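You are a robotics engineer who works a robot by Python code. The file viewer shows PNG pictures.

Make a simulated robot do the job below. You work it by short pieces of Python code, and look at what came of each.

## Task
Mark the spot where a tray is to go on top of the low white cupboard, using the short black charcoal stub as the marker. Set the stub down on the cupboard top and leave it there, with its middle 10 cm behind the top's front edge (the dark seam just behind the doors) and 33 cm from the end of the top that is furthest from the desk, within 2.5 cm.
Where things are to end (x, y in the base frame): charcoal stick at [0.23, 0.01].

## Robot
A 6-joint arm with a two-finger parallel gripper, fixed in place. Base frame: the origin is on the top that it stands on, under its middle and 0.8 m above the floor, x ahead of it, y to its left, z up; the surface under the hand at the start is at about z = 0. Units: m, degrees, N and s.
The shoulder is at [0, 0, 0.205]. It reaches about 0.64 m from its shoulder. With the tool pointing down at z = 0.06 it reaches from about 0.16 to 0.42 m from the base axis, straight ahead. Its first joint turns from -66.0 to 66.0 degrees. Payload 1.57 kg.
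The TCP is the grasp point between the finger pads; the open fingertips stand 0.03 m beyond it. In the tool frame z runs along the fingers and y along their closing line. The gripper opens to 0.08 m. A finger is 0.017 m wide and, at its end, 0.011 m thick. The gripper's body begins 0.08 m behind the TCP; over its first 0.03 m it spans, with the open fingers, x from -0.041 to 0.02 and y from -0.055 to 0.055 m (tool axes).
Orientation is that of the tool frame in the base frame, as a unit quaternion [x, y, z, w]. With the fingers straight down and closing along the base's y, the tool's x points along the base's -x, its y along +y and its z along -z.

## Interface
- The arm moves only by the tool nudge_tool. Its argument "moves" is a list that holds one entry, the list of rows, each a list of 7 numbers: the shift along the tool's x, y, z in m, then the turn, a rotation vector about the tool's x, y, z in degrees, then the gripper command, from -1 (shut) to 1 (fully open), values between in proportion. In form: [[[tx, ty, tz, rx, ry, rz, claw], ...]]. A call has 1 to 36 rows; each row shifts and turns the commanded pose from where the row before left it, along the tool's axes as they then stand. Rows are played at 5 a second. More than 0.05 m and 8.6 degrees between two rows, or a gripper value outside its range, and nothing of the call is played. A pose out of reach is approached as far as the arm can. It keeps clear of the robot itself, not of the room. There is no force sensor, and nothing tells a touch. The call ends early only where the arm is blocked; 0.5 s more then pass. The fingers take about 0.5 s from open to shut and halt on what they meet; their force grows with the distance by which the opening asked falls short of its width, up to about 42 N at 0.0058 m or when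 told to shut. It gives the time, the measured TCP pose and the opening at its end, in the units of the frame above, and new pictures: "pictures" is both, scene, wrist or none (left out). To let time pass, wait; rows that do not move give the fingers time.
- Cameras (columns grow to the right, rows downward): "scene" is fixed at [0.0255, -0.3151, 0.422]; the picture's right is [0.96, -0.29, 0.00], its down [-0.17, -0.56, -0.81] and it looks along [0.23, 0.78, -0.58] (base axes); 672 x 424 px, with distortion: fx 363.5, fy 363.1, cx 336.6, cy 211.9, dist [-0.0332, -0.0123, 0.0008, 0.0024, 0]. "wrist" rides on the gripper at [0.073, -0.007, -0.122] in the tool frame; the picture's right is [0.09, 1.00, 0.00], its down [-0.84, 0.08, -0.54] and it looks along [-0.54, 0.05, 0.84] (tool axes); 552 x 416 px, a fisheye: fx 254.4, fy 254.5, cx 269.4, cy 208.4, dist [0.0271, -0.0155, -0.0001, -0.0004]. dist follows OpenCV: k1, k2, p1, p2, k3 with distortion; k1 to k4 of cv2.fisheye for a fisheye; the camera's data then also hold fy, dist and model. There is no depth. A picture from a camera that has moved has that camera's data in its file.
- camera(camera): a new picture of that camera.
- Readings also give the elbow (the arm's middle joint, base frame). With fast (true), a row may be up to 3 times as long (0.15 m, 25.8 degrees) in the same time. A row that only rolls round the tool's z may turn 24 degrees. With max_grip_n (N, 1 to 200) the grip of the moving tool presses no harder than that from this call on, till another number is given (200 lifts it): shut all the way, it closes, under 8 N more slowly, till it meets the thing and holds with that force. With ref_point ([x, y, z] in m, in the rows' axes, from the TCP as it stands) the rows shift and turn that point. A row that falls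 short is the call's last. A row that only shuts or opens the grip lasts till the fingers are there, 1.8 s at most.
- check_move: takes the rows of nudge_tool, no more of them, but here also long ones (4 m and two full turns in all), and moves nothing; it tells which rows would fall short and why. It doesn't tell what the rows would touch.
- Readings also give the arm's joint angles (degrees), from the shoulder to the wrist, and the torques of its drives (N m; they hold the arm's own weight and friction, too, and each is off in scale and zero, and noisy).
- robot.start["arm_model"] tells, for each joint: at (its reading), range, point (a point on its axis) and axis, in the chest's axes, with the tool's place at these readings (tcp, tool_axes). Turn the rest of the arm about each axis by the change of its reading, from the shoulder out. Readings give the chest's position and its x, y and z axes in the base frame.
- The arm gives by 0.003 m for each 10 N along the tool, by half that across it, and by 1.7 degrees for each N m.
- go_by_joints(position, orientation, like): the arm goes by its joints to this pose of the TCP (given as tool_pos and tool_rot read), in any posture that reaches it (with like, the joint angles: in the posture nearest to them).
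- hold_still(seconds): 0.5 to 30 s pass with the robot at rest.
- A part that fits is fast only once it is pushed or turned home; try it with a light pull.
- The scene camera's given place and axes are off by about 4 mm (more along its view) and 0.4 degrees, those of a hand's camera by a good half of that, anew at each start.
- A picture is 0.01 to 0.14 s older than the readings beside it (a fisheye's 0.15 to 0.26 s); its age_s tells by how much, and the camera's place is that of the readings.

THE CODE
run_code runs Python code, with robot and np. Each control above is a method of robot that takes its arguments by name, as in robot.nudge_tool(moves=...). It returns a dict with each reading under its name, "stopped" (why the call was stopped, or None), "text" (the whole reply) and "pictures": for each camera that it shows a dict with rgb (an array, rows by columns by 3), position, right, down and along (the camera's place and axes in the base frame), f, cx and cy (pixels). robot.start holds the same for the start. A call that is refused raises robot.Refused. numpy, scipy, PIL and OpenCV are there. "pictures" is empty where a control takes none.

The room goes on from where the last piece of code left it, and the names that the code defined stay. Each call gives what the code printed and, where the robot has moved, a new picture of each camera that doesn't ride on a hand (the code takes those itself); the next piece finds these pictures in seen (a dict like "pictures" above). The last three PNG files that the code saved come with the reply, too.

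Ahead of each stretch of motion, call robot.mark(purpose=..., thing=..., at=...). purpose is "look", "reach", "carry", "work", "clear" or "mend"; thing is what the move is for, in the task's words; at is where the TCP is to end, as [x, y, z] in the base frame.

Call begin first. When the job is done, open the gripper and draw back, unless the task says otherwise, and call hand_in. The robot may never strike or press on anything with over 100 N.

Request:
begin()

```text
The code runs in /workdir/runs/start0.
time: 0.0
tool_pos: [0.2049, 0.1017, 0.2526]
tool_rot: [0.0, 1.0, 0.0, 0.001]
finger_gap: 0.0801
joint angles: [-36.8, 2.7, 0.0, 83.4, -0.1, 93.8, 36.8]
joint torques: [-0.01, -2.43, -0.08, -3.36, -0.41, 0.04, 0.03]
elbow: [0.025, 0.0215, 0.4303]
chest position: [0.0003, 0.0002, 0.205]
chest axes: [[1.0, 0.0, 0.0], [0.0, 1.0, 0.0], [0.0, 0.0, 1.0]]
at 0 s; pictures: scene
```

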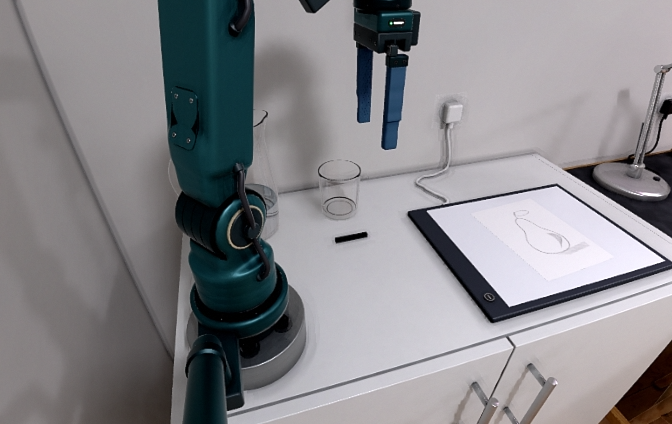

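```python
import numpy as np, cv2
from PIL import Image
print(robot.start.keys())
print(robot.start['arm_model'])
print(robot.start['text'])
s=robot.camera(camera='scene'); w=robot.camera(camera='wrist')
for r in (s,w):
    for k,v in r['pictures'].items():
        print(k,{a:b for a,b in v.items() if a!='rgb'})
S0=s['pictures']['scene']; W0=w['pictures']['wrist']
Image.fromarray(S0['rgb']).resize((1680,1060),Image.LANCZOS).save('s0.png')
Image.fromarray(W0['rgb']).resize((1380,1040),Image.LANCZOS).save('w0.png')
```

```text
dict_keys(['stopped', 'text', 'time', 'tool_pos', 'tool_rot', 'finger_gap', 'joint angles', 'joint torques', 'elbow', 'chest position', 'chest axes', 'pictures', 'arm_model'])
{'at': [-36.84, 2.7, 0.0, 83.42, -0.06, 93.78, 36.83], 'range': [[-64.0, 64.0], [-84.0, 118.0], [0.0, 0.0], [2.0, 147.0], [-164.0, 164.0], [-115.0, 115.0], [-172.0, 172.0]], 'point': [[0.0, 0.0, -0.105], [0.0, 0.0, 0.0], [0.0026, 0.0019, 0.068], [0.0273, 0.0205, 0.2255], [0.0754, 0.0565, 0.2531], [0.2045, 0.1027, 0.262], [0.2046, 0.1028, 0.203]], 'axis': [[0.0, 0.0, -1.0], [-0.5996, 0.8003, 0.0], [0.0, 0.0, 0.0], [-0.5996, 0.8003, 0.0], [0.7984, 0.5983, 0.0677], [-0.5996, 0.8003, -0.001], [0.0021, 0.0003, -1.0]], 'slides': [False, False, False, False, False, False, False], 'tcp': [0.205, 0.1028, 0.048], 'tool_axes': [[-1.0, -0.0002, -0.0021], [-0.0002, 1.0, 0.0003], [0.0021, 0.0003, -1.0]]}
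time: 0.0
tool_pos: [0.2049, 0.1017, 0.2526]
tool_rot: [0.0, 1.0, 0.0, 0.001]
finger_gap: 0.0801
joint angles: [-36.8, 2.7, 0.0, 83.4, -0.1, 93.8, 36.8]
joint torques: [-0.01, -2.43, -0.08, -3.36, -0.41, 0.04, 0.03]
elbow: [0.025, 0.0215, 0.4303]
chest position: [0.0003, 0.0002, 0.205]
chest axes: [[1.0, 0.0, 0.0], [0.0, 1.0, 0.0], [0.0, 0.0, 1.0]]
scene {'position': array([ 0.0255, -0.3151,  0.422 ]), 'right': array([ 0.958 , -0.2868,  0.    ]), 'down': array([-0.1675, -0.5597, -0.8116]), 'along': array([ 0.2327,  0.7775, -0.5842]), 'f': 363.5, 'cx': 336.6, 'cy': 211.9, 'fy': 363.1, 'dist': array([-0.0332, -0.0123,  0.0008,  0.0024,  0.    ]), 'model': 'radial', 'age_s': 0.085}
wrist {'position': array([0.1326, 0.096 , 0.3763]), 'right': array([-9.220e-02,  9.957e-01,  3.000e-04]), 'down': array([0.8353, 0.0772, 0.5444]), 'along': array([ 0.542 ,  0.0504, -0.8388]), 'f': 254.4, 'cx': 269.4, 'cy': 208.4, 'fy': 254.5, 'dist': array([ 0.0271, -0.0155, -0.0001, -0.0004]), 'model': 'fisheye', 'age_s': 0.221}
at 0 s; pictures: s0.png, w0.png
```

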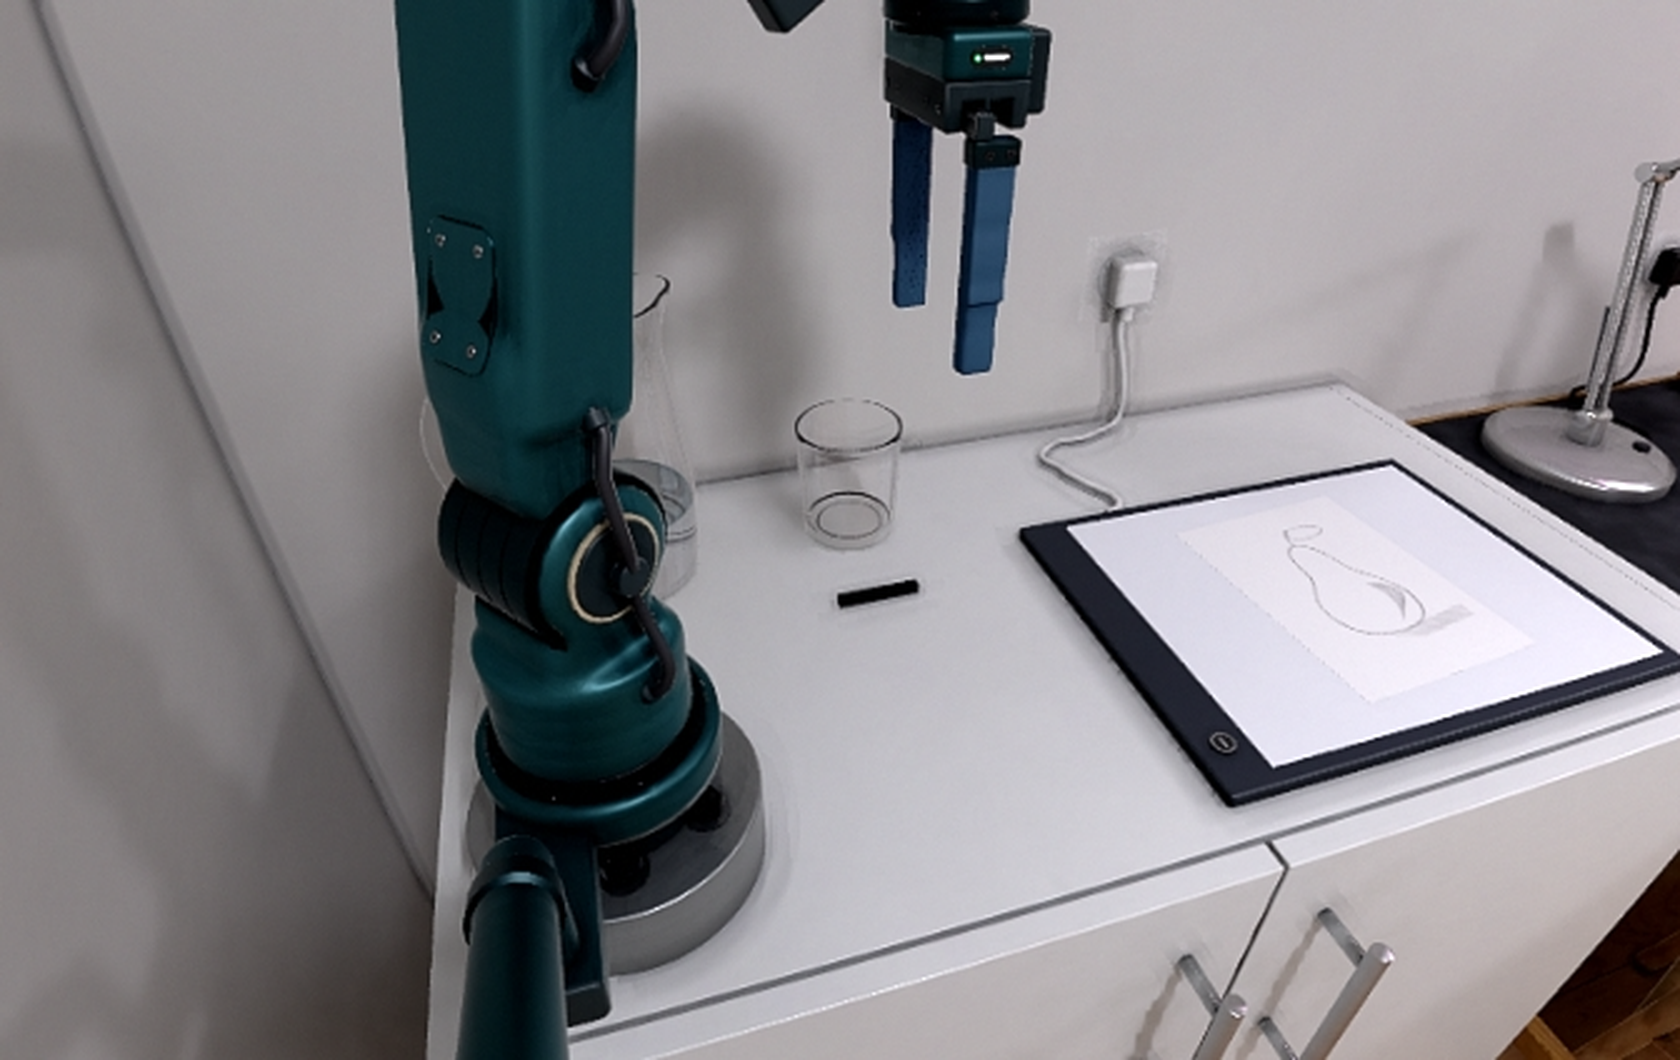

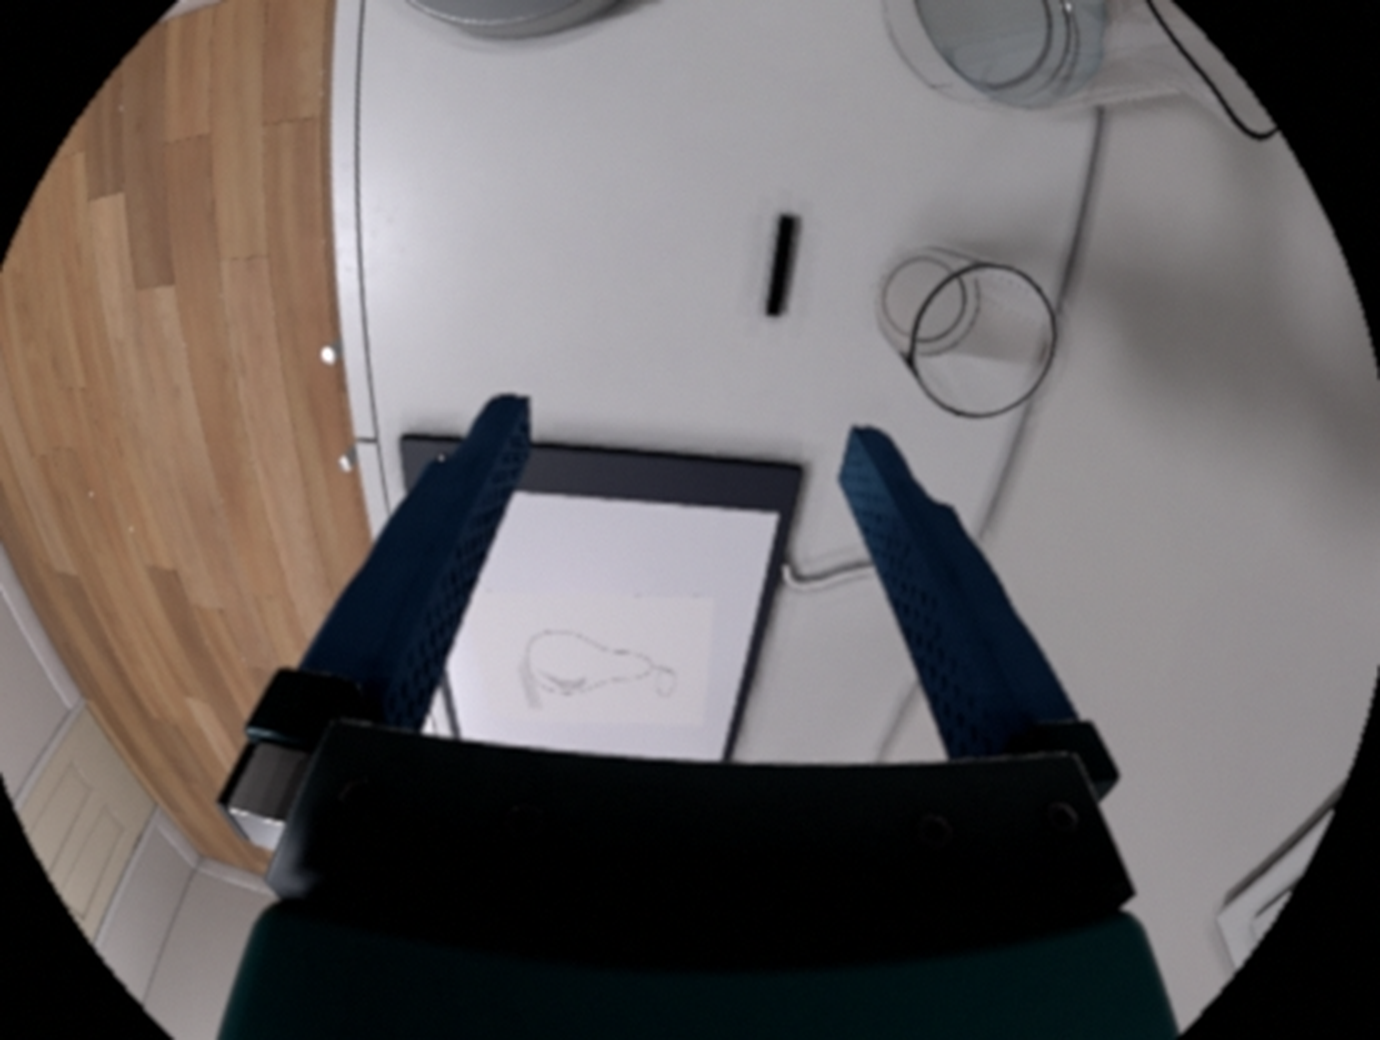

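```python
def KD(c):
    return np.array([[c['f'],0,c['cx']],[0,c['fy'],c['cy']],[0,0,1.]]),np.array(c['dist'],float)
def Rm(c): return np.array([c['right'],c['down'],c['along']],float)
def ray(c,uv):
    K,D=KD(c); p=np.array(uv,float).reshape(-1,1,2)
    n=cv2.fisheye.undistortPoints(p,K,D) if c['model']=='fisheye' else cv2.undistortPoints(p,K,D)
    n=n.reshape(-1,2); d=np.c_[n,np.ones(len(n))]@Rm(c)
    return d/np.linalg.norm(d,axis=1)[:,None]
def bp(c,uv,z=0):
    d=ray(c,uv); o=np.array(c['position']); t=(z-o[2])/d[:,2]
    return o+d*t[:,None]
def proj(c,P):
    K,D=KD(c); P=np.array(P,float).reshape(-1,3); q=(P-np.array(c['position']))@Rm(c).T
    if c['model']=='fisheye': return cv2.fisheye.projectPoints(q.reshape(-1,1,3),np.zeros(3),np.zeros(3),K,D)[0].reshape(-1,2)
    return cv2.projectPoints(q,np.zeros(3),np.zeros(3),K,D)[0].reshape(-1,2)
def tri(c1,u1,c2,u2):
    A=np.zeros((3,3));b=np.zeros(3)
    ds=[]
    for c,u in((c1,u1),(c2,u2)):
        d=ray(c,u)[0];M=np.eye(3)-np.outer(d,d);A+=M;b+=M@c['position'];ds.append((M,c['position']))
    X=np.linalg.solve(A,b);return X,[np.linalg.norm(M@(X-o)) for M,o in ds]
def f(p): return (np.array(p,float)+.5)/2.5-.5
np.set_printoptions(precision=4,suppress=True)
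print('stub scene',bp(S0,f([[838,600],[918,586]]),.004))
print('stub wrist',bp(W0,f([[790,215],[774,316]]),.004))
print(tri(S0,f([838,600]),W0,f([790,215])),tri(S0,f([918,586]),W0,f([774,316])))
print('seam scene',bp(S0,f([[572,1038],[900,948],[1270,841],[1670,710]])))
print('seam wrist',bp(W0,f([[362,10],[357,150],[362,300],[376,438],[388,515]])))
print('seam T',tri(S0,f([1270,841]),W0,f([376,438])))
print('left end',bp(S0,f([[457,590],[445,750],[433,920],[427,1050]])))
print('back',bp(S0,f([[700,486],[1000,438],[1335,383]])))
print('right end',bp(S0,f([[1335,383],[1410,425],[1675,595]])))
print('pad',bp(S0,f([[1020,530],[1232,800],[1392,460]]),.008), bp(W0,f([[803,466],[402,436]]),.008))
print(tri(S0,f([1020,530]),W0,f([803,466])),tri(S0,f([1232,800]),W0,f([402,436])))
print('glass',bp(S0,f([[848,520]])),bp(W0,f([[926,300]])), tri(S0,f([848,425]),W0,f([984,340])))
print('carafe',bp(W0,f([[985,20]])))
def crop(c,box,s,name,gain=1):
    im=Image.fromarray(np.clip(c['rgb']*float(gain),0,255).astype('uint8')).crop(box); im.resize((im.width*s,im.height*s),Image.BICUBIC).save(name)
crop(S0,(320,215,385,260),16,'a.png')
crop(S0,(150,200,330,424),5,'b.png')
crop(W0,(290,70,340,140),14,'c.png')
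```

```text
stub scene [[0.1648 0.1609 0.004 ]
 [0.2249 0.1593 0.004 ]]
stub wrist [[0.1605 0.1647 0.004 ]
 [0.222  0.1641 0.004 ]]
(array([0.1632, 0.1645, 0.0014]), [np.float64(0.002572450920110235), np.float64(0.0025724509201102636)]) (array([ 0.225 ,  0.1646, -0.0006]), [np.float64(0.0019138483137958447), np.float64(0.001913848313795823)])
seam scene [[-0.0363 -0.0944  0.    ]
 [ 0.1204 -0.0952  0.    ]
 [ 0.3329 -0.0963  0.    ]
 [ 0.6455 -0.0943  0.    ]]
seam wrist [[ 0.042  -0.0932  0.    ]
 [ 0.131  -0.0933  0.    ]
 [ 0.227  -0.0942  0.    ]
 [ 0.3256 -0.095   0.    ]
 [ 0.3894 -0.095   0.    ]]
seam T (array([ 0.3292, -0.0965, -0.0003]), [np.float64(0.0031706134158546047), np.float64(0.003170613415854576)])
left end [[-0.0992  0.2562  0.    ]
 [-0.0998  0.0989  0.    ]
 [-0.1005 -0.0159  0.    ]
 [-0.1    -0.0824  0.    ]]
back [[ 0.0958  0.3439  0.    ]
 [ 0.3757  0.3454  0.    ]
 [ 0.7594  0.352  -0.    ]]
right end [[ 0.7594  0.352  -0.    ]
 [ 0.7668  0.2572  0.    ]
 [ 0.7656 -0.0102  0.    ]]
pad [[ 0.3235  0.1968  0.008 ]
 [ 0.3239 -0.0715  0.008 ]
 [ 0.6872  0.1993  0.008 ]] [[ 0.3189  0.199   0.008 ]
 [ 0.3189 -0.0709  0.008 ]]
(array([0.3228, 0.1996, 0.0052]), [np.float64(0.002283252687751115), np.float64(0.002283252687751099)]) (array([ 0.3213, -0.0718,  0.0079]), [np.float64(0.002177854916788588), np.float64(0.0021778549167885543)])
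glass [[0.2022 0.2591 0.    ]] [[0.1984 0.2588 0.    ]] (array([0.1988, 0.2558, 0.0896]), [np.float64(0.0019614966520150323), np.float64(0.0019614966520150275)])
carafe [[0.0157 0.2654 0.    ]]
at 0 s; pictures: a.png, b.png, c.png
```

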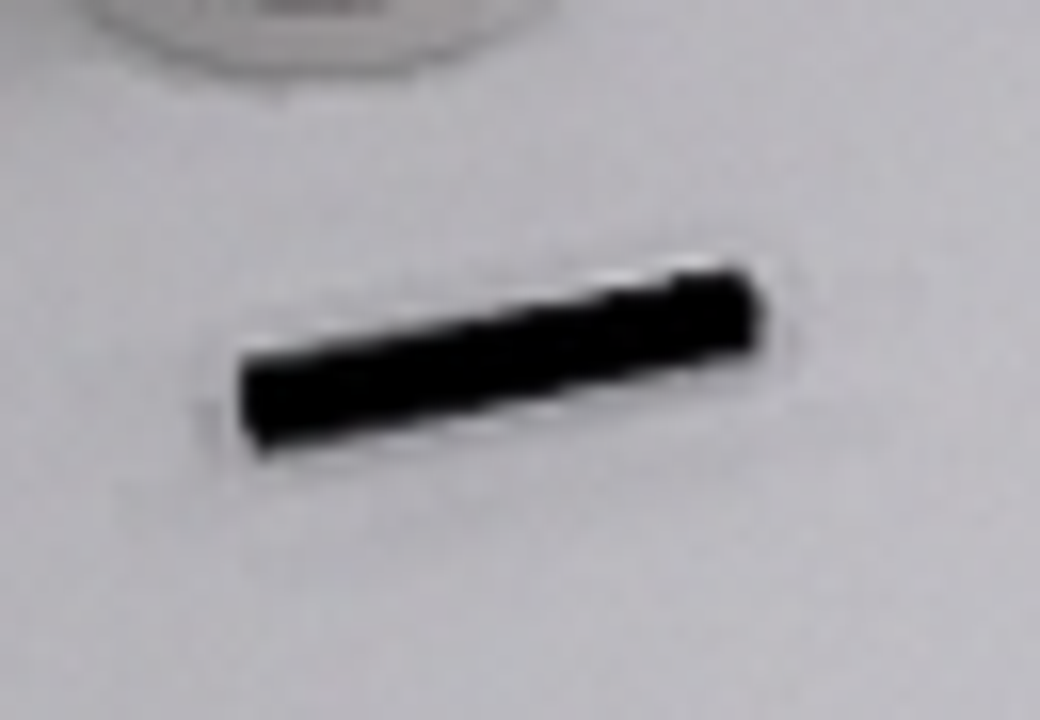

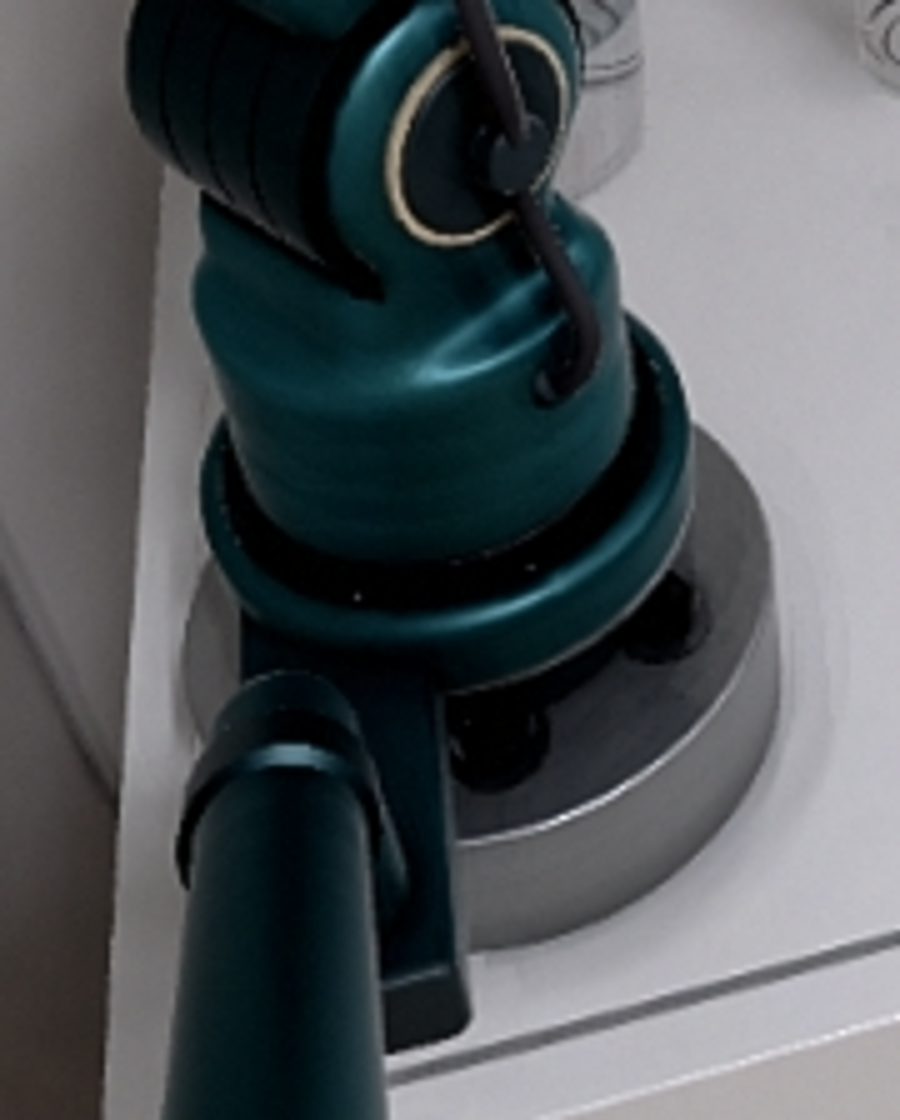

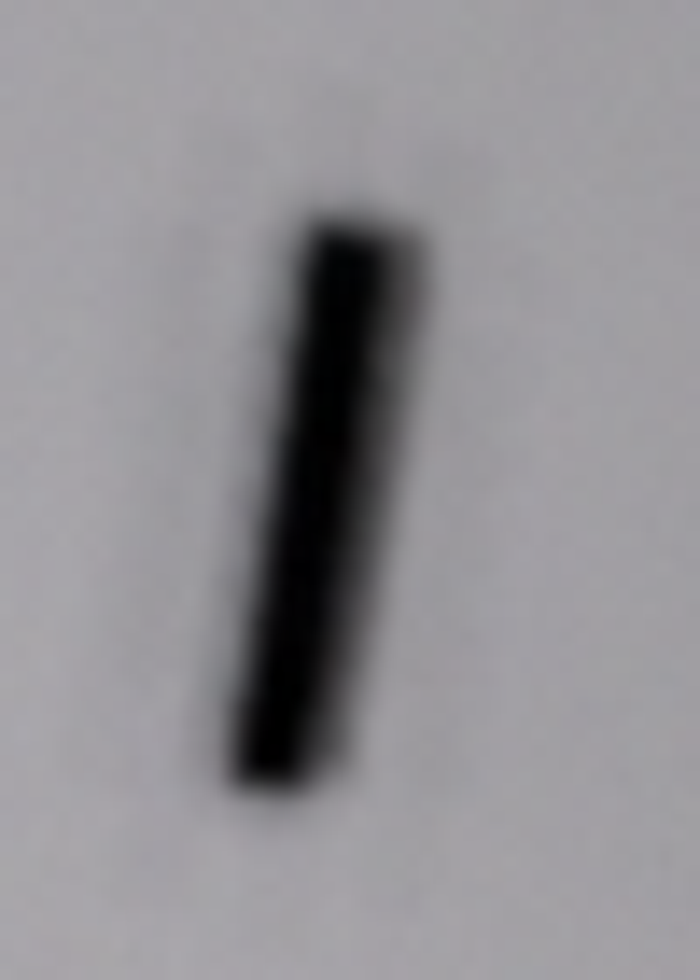

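```python
from scipy.spatial.transform import Rotation as Rot
from scipy.interpolate import CubicSpline
cmd_p=np.array(robot.start['tool_pos'],float); cmd_R=Rot.from_quat(robot.start['tool_rot']); cmd_g=1.0
def claw(gap): return gap/0.04-1
def mkrows(pts,gs,R=None):
    p=cmd_p.copy(); Rc=cmd_R; rows=[]; n=len(pts)
    dR=np.zeros(3) if R is None else (cmd_R.inv()*R).as_rotvec()/n
    for q,g in zip(pts,gs):
        d=Rc.inv().apply(np.array(q)-p)
        rows.append([*map(float,d),*map(float,np.degrees(dR)),float(g)])
        p=np.array(q,float); Rc=Rc*Rot.from_rotvec(dR)
    return rows,p,Rc
def play(pts,gs,R=None,**kw):
    global cmd_p,cmd_R,cmd_g
    rows,p,Rc=mkrows(pts,gs,R)
    r=robot.nudge_tool(moves=[rows],**kw)
    cmd_p,cmd_R,cmd_g=p,Rc,gs[-1]
    print(r['text']); return r
def ease(n):
    t=np.arange(1,n+1)/n; return t*t*(3-2*t)
def bez(P,s):
    P=[np.array(p,float) for p in P]; out=[]
    for t in s:
        Q=P
        while len(Q)>1: Q=[(1-t)*a+t*b for a,b in zip(Q[:-1],Q[1:])]
        out.append(Q[0])
    return out
goal=np.array([0.193,0.163,0.075])
s=ease(9)
pts=bez([cmd_p,[0.195,0.16,0.17],goal],s)
gs=list(1+(claw(0.034)-1)*np.minimum(1,s*1.3))
rows,_,_=mkrows(pts,gs)
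print(np.array(rows))
print(robot.check_move(moves=[rows])['text'])
robot.mark(purpose='reach',thing='charcoal stub',at=[0.193,0.163,0.032])
r=play(pts,gs,pictures='both')
W1=robot.camera(camera='wrist')['pictures']['wrist']; S1=r['pictures']['scene']
Image.fromarray(W1['rgb']).resize((1380,1040),Image.LANCZOS).save('w1.png')
```

```text
[[ 0.0007  0.0039  0.0057  0.      0.      0.      0.9487]
 [ 0.0017  0.0099  0.0154  0.      0.      0.      0.8113]
 [ 0.0023  0.0127  0.0226  0.      0.      0.      0.6124]
 [ 0.0023  0.0125  0.0274  0.      0.      0.      0.3766]
 [ 0.002   0.0102  0.0295  0.      0.      0.      0.1284]
 [ 0.0015  0.0068  0.0286  0.      0.      0.     -0.1074]
 [ 0.001   0.0036  0.0246  0.      0.      0.     -0.15  ]
 [ 0.0005  0.0014  0.0173  0.      0.      0.     -0.15  ]
 [ 0.0002  0.0003  0.0065  0.      0.      0.     -0.15  ]]
every row is in reach
time: 2.5
tool_pos: [0.1944, 0.1643, 0.0757]
tool_rot: [0.0, 1.0, 0.0, 0.002]
finger_gap: 0.0343
joint angles: [-49.6, 19.6, 0.0, 116.2, -0.2, 44.1, 49.8]
joint torques: [0.09, -3.61, -0.05, -2.66, -0.28, 0.05, 0.01]
elbow: [0.0607, 0.0751, 0.4093]
joints allow a turn about the tool's z of: [120.0, -220.0]
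chest position: [0.0003, 0.0002, 0.205]
chest axes: [[1.0, 0.0, 0.0], [0.0, 1.0, 0.0], [0.0, 0.0, 1.0]]
at 3 s; pictures: scene, w1.png
```

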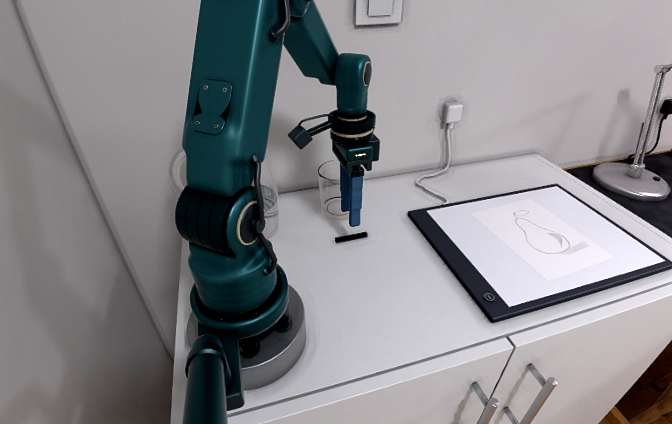

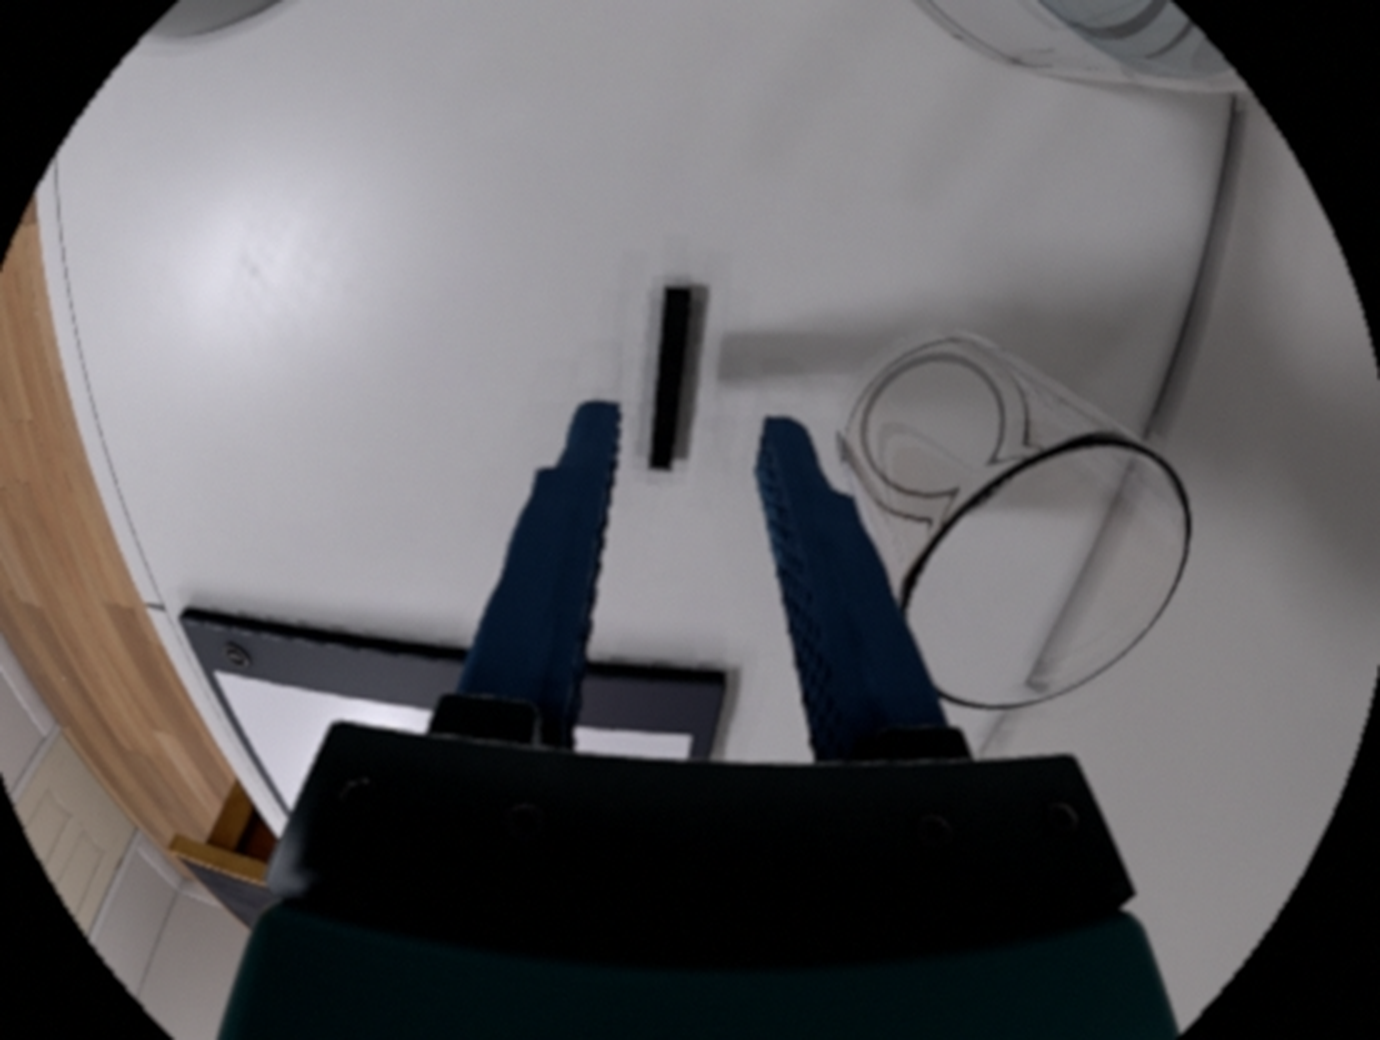

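```python
print({a:b for a,b in W1.items() if a!='rgb'})
c=f([[666,287],[691,288],[671,470],[650,469]])
for z in (0,.007): print(z,bp(W1,c,z))
print(tri(W0,[(290+ (345+.5)/14-.5),70+(222+.5)/14-.5],W1,f([678.5,287.5])))
print(tri(W0,[(290+ (268+.5)/14-.5),70+(792+.5)/14-.5],W1,f([660.5,469.5])))
print('seam T', tri(W0,f([376,438]),W1,f([165,608])))
print('pad corner', tri(W0,f([803,466]),W1,f([726,675])))
tp=np.array(r['tool_pos'])
tips=[tp+[dx,dy,-.03] for dx in(-.0085,.0085) for dy in(-.0172,.0172)]
print((proj(W1,tips)+.5)*2.5-.5)
print(proj(S1,tips))
crop(W1,(215,95,345,215),9,'a.png',1.3)
crop(S1,(300,130,400,260),8,'b.png',1.2)
```

```text
{'position': array([0.1202, 0.1569, 0.1979]), 'right': array([-0.0913,  0.9958, -0.0018]), 'down': array([0.836 , 0.0776, 0.5433]), 'along': array([ 0.5411,  0.048 , -0.8396]), 'f': 254.4, 'cx': 269.4, 'cy': 208.4, 'fy': 254.5, 'dist': array([ 0.0271, -0.0155, -0.0001, -0.0004]), 'model': 'fisheye', 'age_s': 0.234}
0 [[0.1618 0.1578 0.    ]
 [0.1614 0.1655 0.    ]
 [0.2262 0.1651 0.    ]
 [0.2265 0.1577 0.    ]]
0.007 [[0.1603 0.1577 0.007 ]
 [0.1599 0.1652 0.007 ]
 [0.2225 0.1648 0.007 ]
 [0.2227 0.1577 0.007 ]]
(array([0.1599, 0.1615, 0.0085]), [np.float64(0.00014708697017024988), np.float64(0.00014708697017027628)])
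(array([0.22  , 0.1614, 0.0122]), [np.float64(0.00035314387437274987), np.float64(0.0003531438743727163)])
seam T (array([ 0.3239, -0.0932,  0.0034]), [np.float64(6.281136230232344e-05), np.float64(6.28113623023064e-05)])
pad corner (array([0.318 , 0.1978, 0.0092]), [np.float64(0.0008719078101162035), np.float64(0.0008719078101161446)])
[[614.508  411.6414]
 [745.998  422.8885]
 [611.6024 469.0913]
 [737.0207 479.2883]]
[[349.0468 223.5899]
 [342.9514 212.2337]
 [358.5126 221.8499]
 [352.0622 210.6345]]
at 3 s; pictures: a.png, b.png
```

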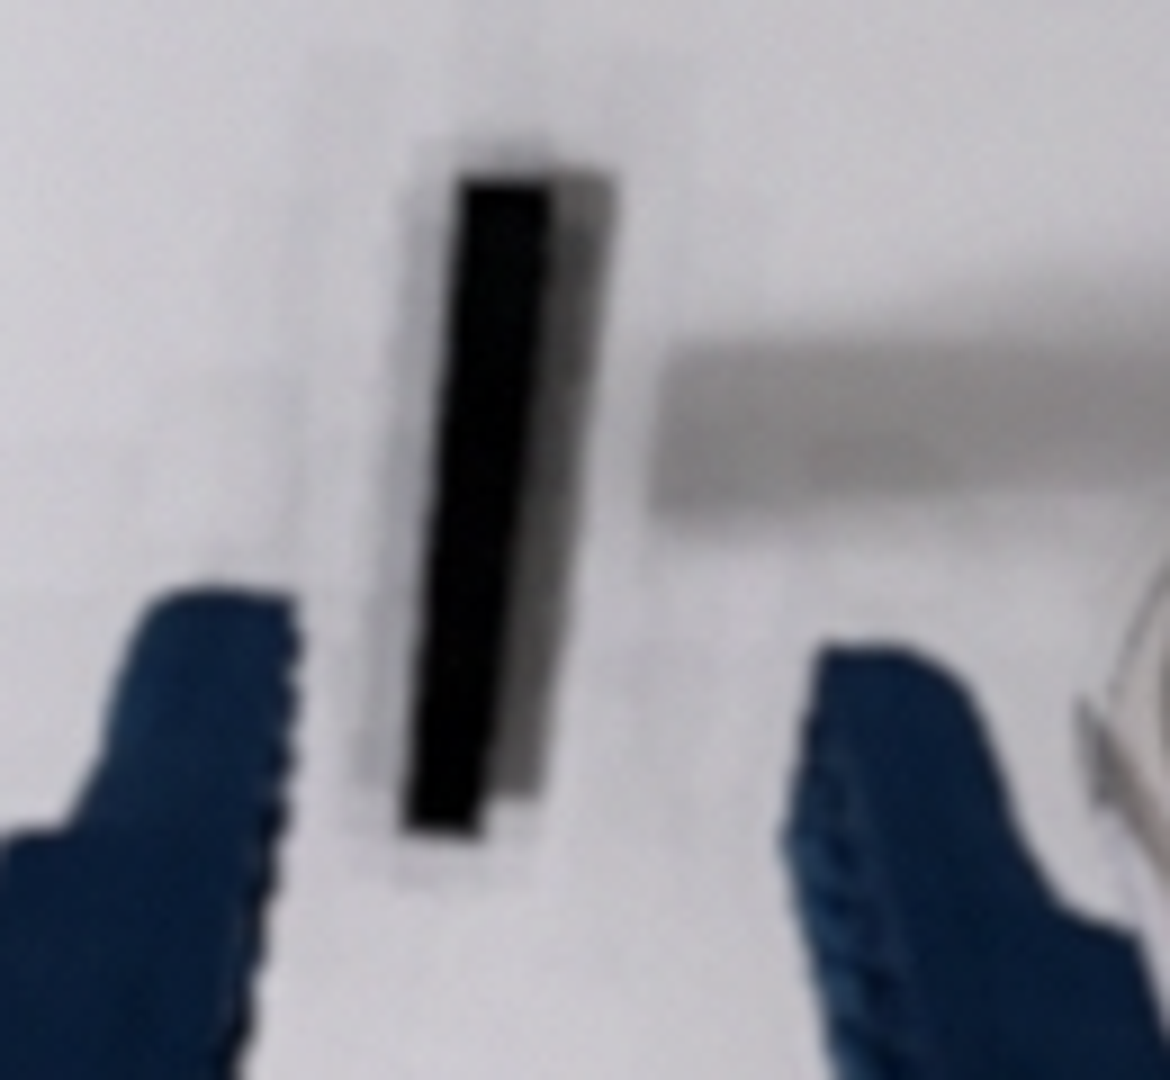

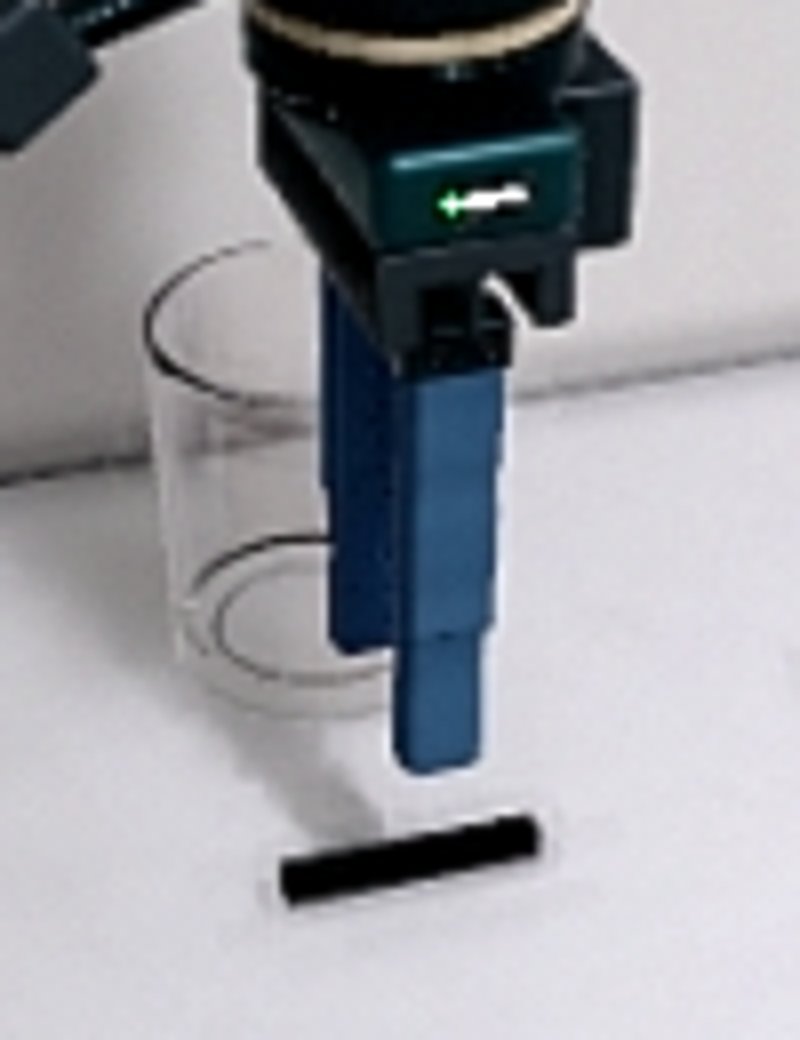

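```python
goal=np.array([0.193,0.158,0.0313])
s=ease(5)
pts=bez([cmd_p,[0.193,0.158,0.055],goal],s)
robot.mark(purpose='reach',thing='charcoal stub',at=[0.193,0.159,0.032])
r=play(pts,[cmd_g]*5,pictures='both')
W2=robot.camera(camera='wrist')['pictures']['wrist']; S2=r['pictures']['scene']
print(W2['position'])
crop(W2,(200,90,360,240),7,'a.png',1.3)
crop(S2,(300,150,400,270),8,'b.png',1.2)
```

```text
time: 4.1
tool_pos: [0.1929, 0.1579, 0.031]
tool_rot: [0.0, 1.0, 0.0, 0.002]
finger_gap: 0.0343
joint angles: [-48.8, 26.9, 0.0, 121.0, -0.3, 32.0, 49.1]
joint torques: [-0.54, -3.77, -0.03, -1.83, -0.25, -0.06, 0.07]
elbow: [0.0838, 0.0934, 0.4007]
joints allow a turn about the tool's z of: [120.0, -220.0]
chest position: [0.0003, 0.0002, 0.205]
chest axes: [[1.0, 0.0, 0.0], [0.0, 1.0, 0.0], [0.0, 0.0, 1.0]]
[0.1201 0.1512 0.1535]
at 4 s; pictures: scene, a.png, b.png
```

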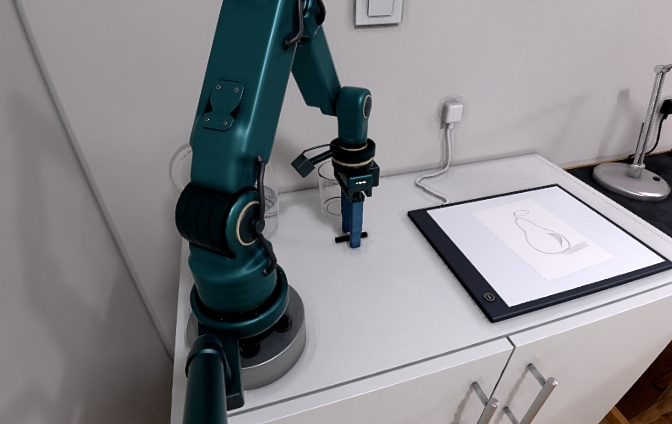

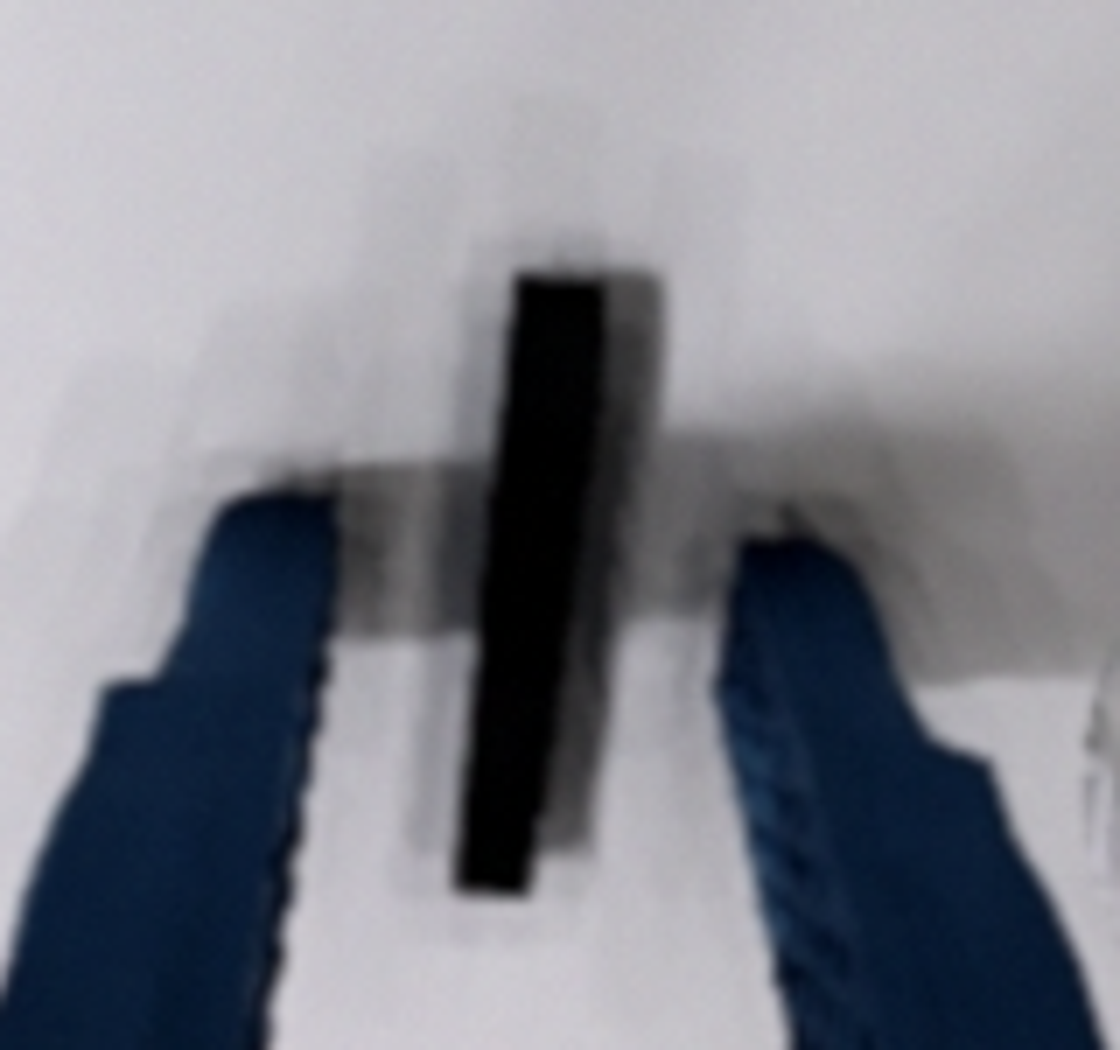

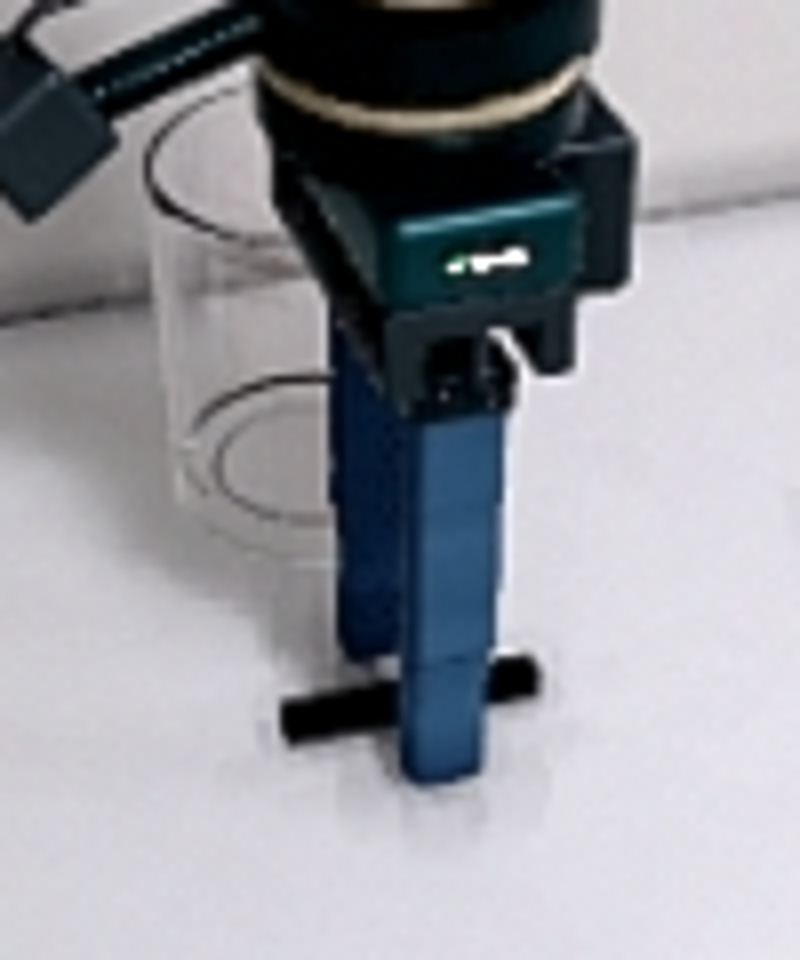

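```python
robot.mark(purpose='reach',thing='charcoal stub',at=[0.193,0.158,0.031])
r=play([cmd_p.copy()],[-1.0],max_grip_n=7,pictures='both')
W3=robot.camera(camera='wrist')['pictures']['wrist']; S3=r['pictures']['scene']
crop(W3,(200,90,360,240),7,'a.png',1.3)
```

```text
time: 6.2
tool_pos: [0.1928, 0.1579, 0.0311]
tool_rot: [0.0, 1.0, 0.0, 0.002]
finger_gap: 0.007
joint angles: [-48.9, 26.9, 0.0, 121.0, -0.3, 32.0, 49.2]
joint torques: [-0.01, -3.4, -0.09, -2.24, -0.22, 0.06, 0.03]
elbow: [0.0838, 0.0934, 0.4007]
joints allow a turn about the tool's z of: [120.0, -220.0]
chest position: [0.0003, 0.0002, 0.205]
chest axes: [[1.0, 0.0, 0.0], [0.0, 1.0, 0.0], [0.0, 0.0, 1.0]]
at 6 s; pictures: scene, a.png
```

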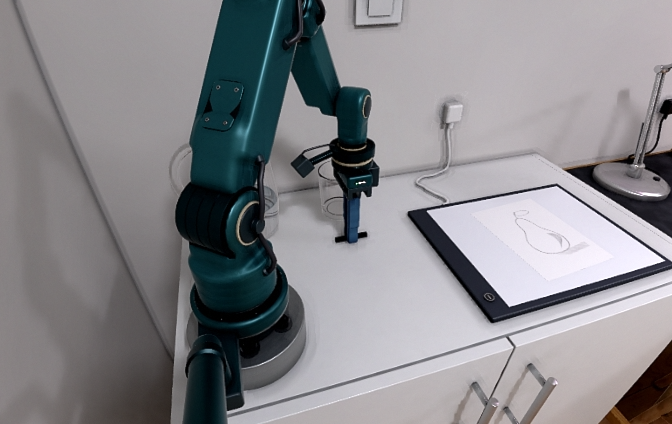

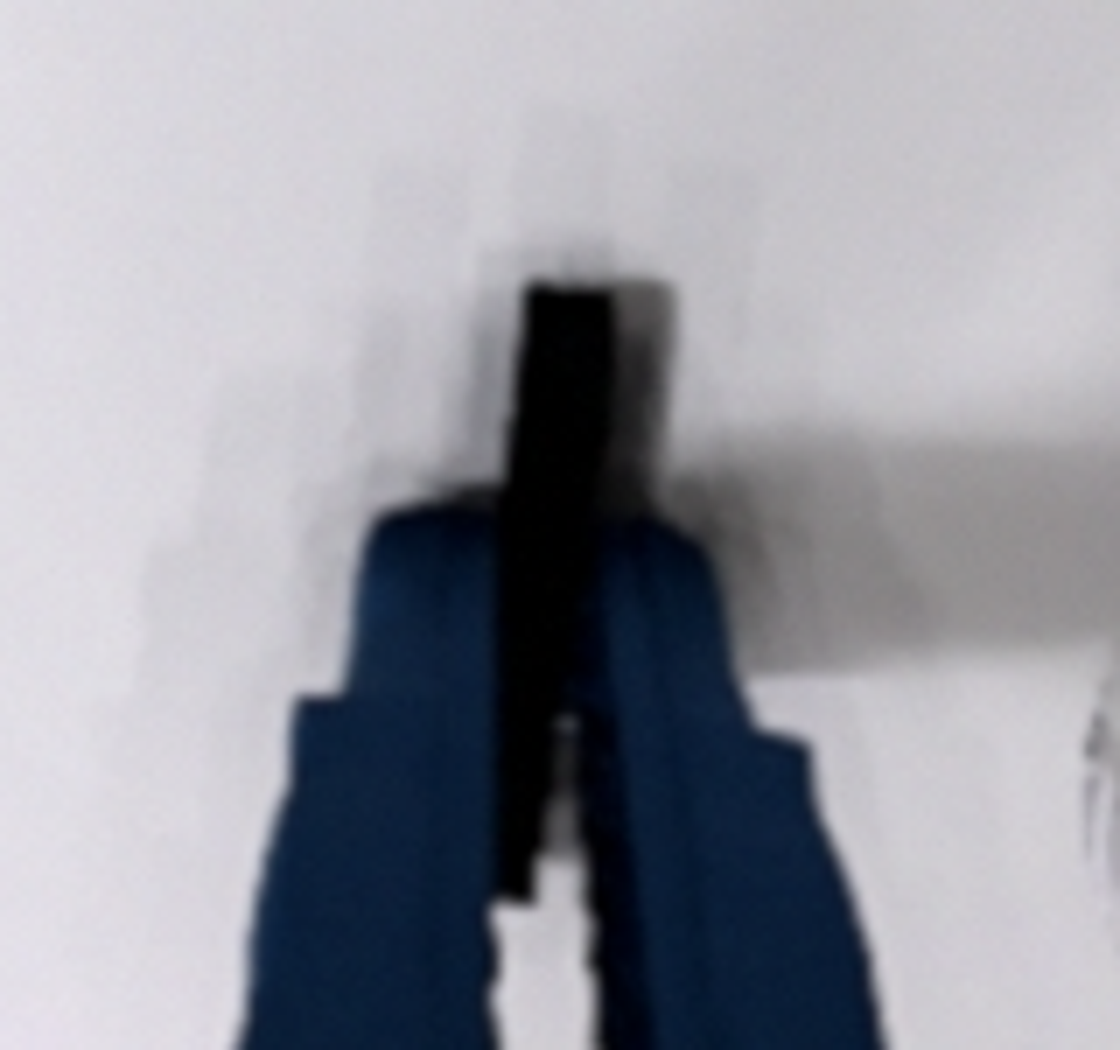

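```python
goal=np.array([0.230,0.006,0.0313])
s=ease(14)
a=cmd_p.copy()
pts=bez([a,a+[0,0,0.055],a+[0.006,-0.025,0.055],goal+[-0.006,0.025,0.055],goal+[0,0,0.04],goal],s)
gs=[-1.0]*len(pts)
rows,_,_=mkrows(pts,gs)
print(np.array(pts))
chk=robot.check_move(moves=[rows])['text']; print(chk)
assert 'every row is in reach' in chk
robot.mark(purpose='carry',thing='charcoal stub',at=[0.23,0.006,0.031])
r=play(pts,gs,pictures='both')
W4=robot.camera(camera='wrist')['pictures']['wrist']; S4=r['pictures']['scene']
print(W4['position'])
crop(W4,(200,90,360,240),7,'a.png',1.3)
crop(S4,(360,230,480,340),8,'b.png',1.2)
```

```text
[[0.193  0.1579 0.0352]
 [0.1932 0.1572 0.0449]
 [0.194  0.1538 0.0569]
 [0.196  0.1456 0.068 ]
 [0.1997 0.1304 0.076 ]
 [0.2051 0.1084 0.0802]
 [0.2115 0.082  0.0805]
 [0.2179 0.0556 0.0773]
 [0.2233 0.0336 0.0709]
 [0.227  0.0184 0.0619]
 [0.229  0.0102 0.0516]
 [0.2298 0.0068 0.0416]
 [0.23   0.0061 0.0342]
 [0.23   0.006  0.0313]]
every row is in reach
time: 9.4
tool_pos: [0.2301, 0.0056, 0.032]
tool_rot: [0.0, 1.0, 0.0, 0.002]
finger_gap: 0.007
joint angles: [-11.8, 23.6, 0.0, 127.4, -0.1, 28.8, 11.9]
joint torques: [0.33, -2.8, -0.02, -1.68, -0.28, -0.04, 0.05]
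elbow: [0.1095, 0.0259, 0.4038]
joints allow a turn about the tool's z of: [160.0, -180.0]
chest position: [0.0003, 0.0002, 0.205]
chest axes: [[1.0, 0.0, 0.0], [0.0, 1.0, 0.0], [0.0, 0.0, 1.0]]
[0.1574 0.     0.1541]
at 9 s; pictures: scene, a.png, b.png
```

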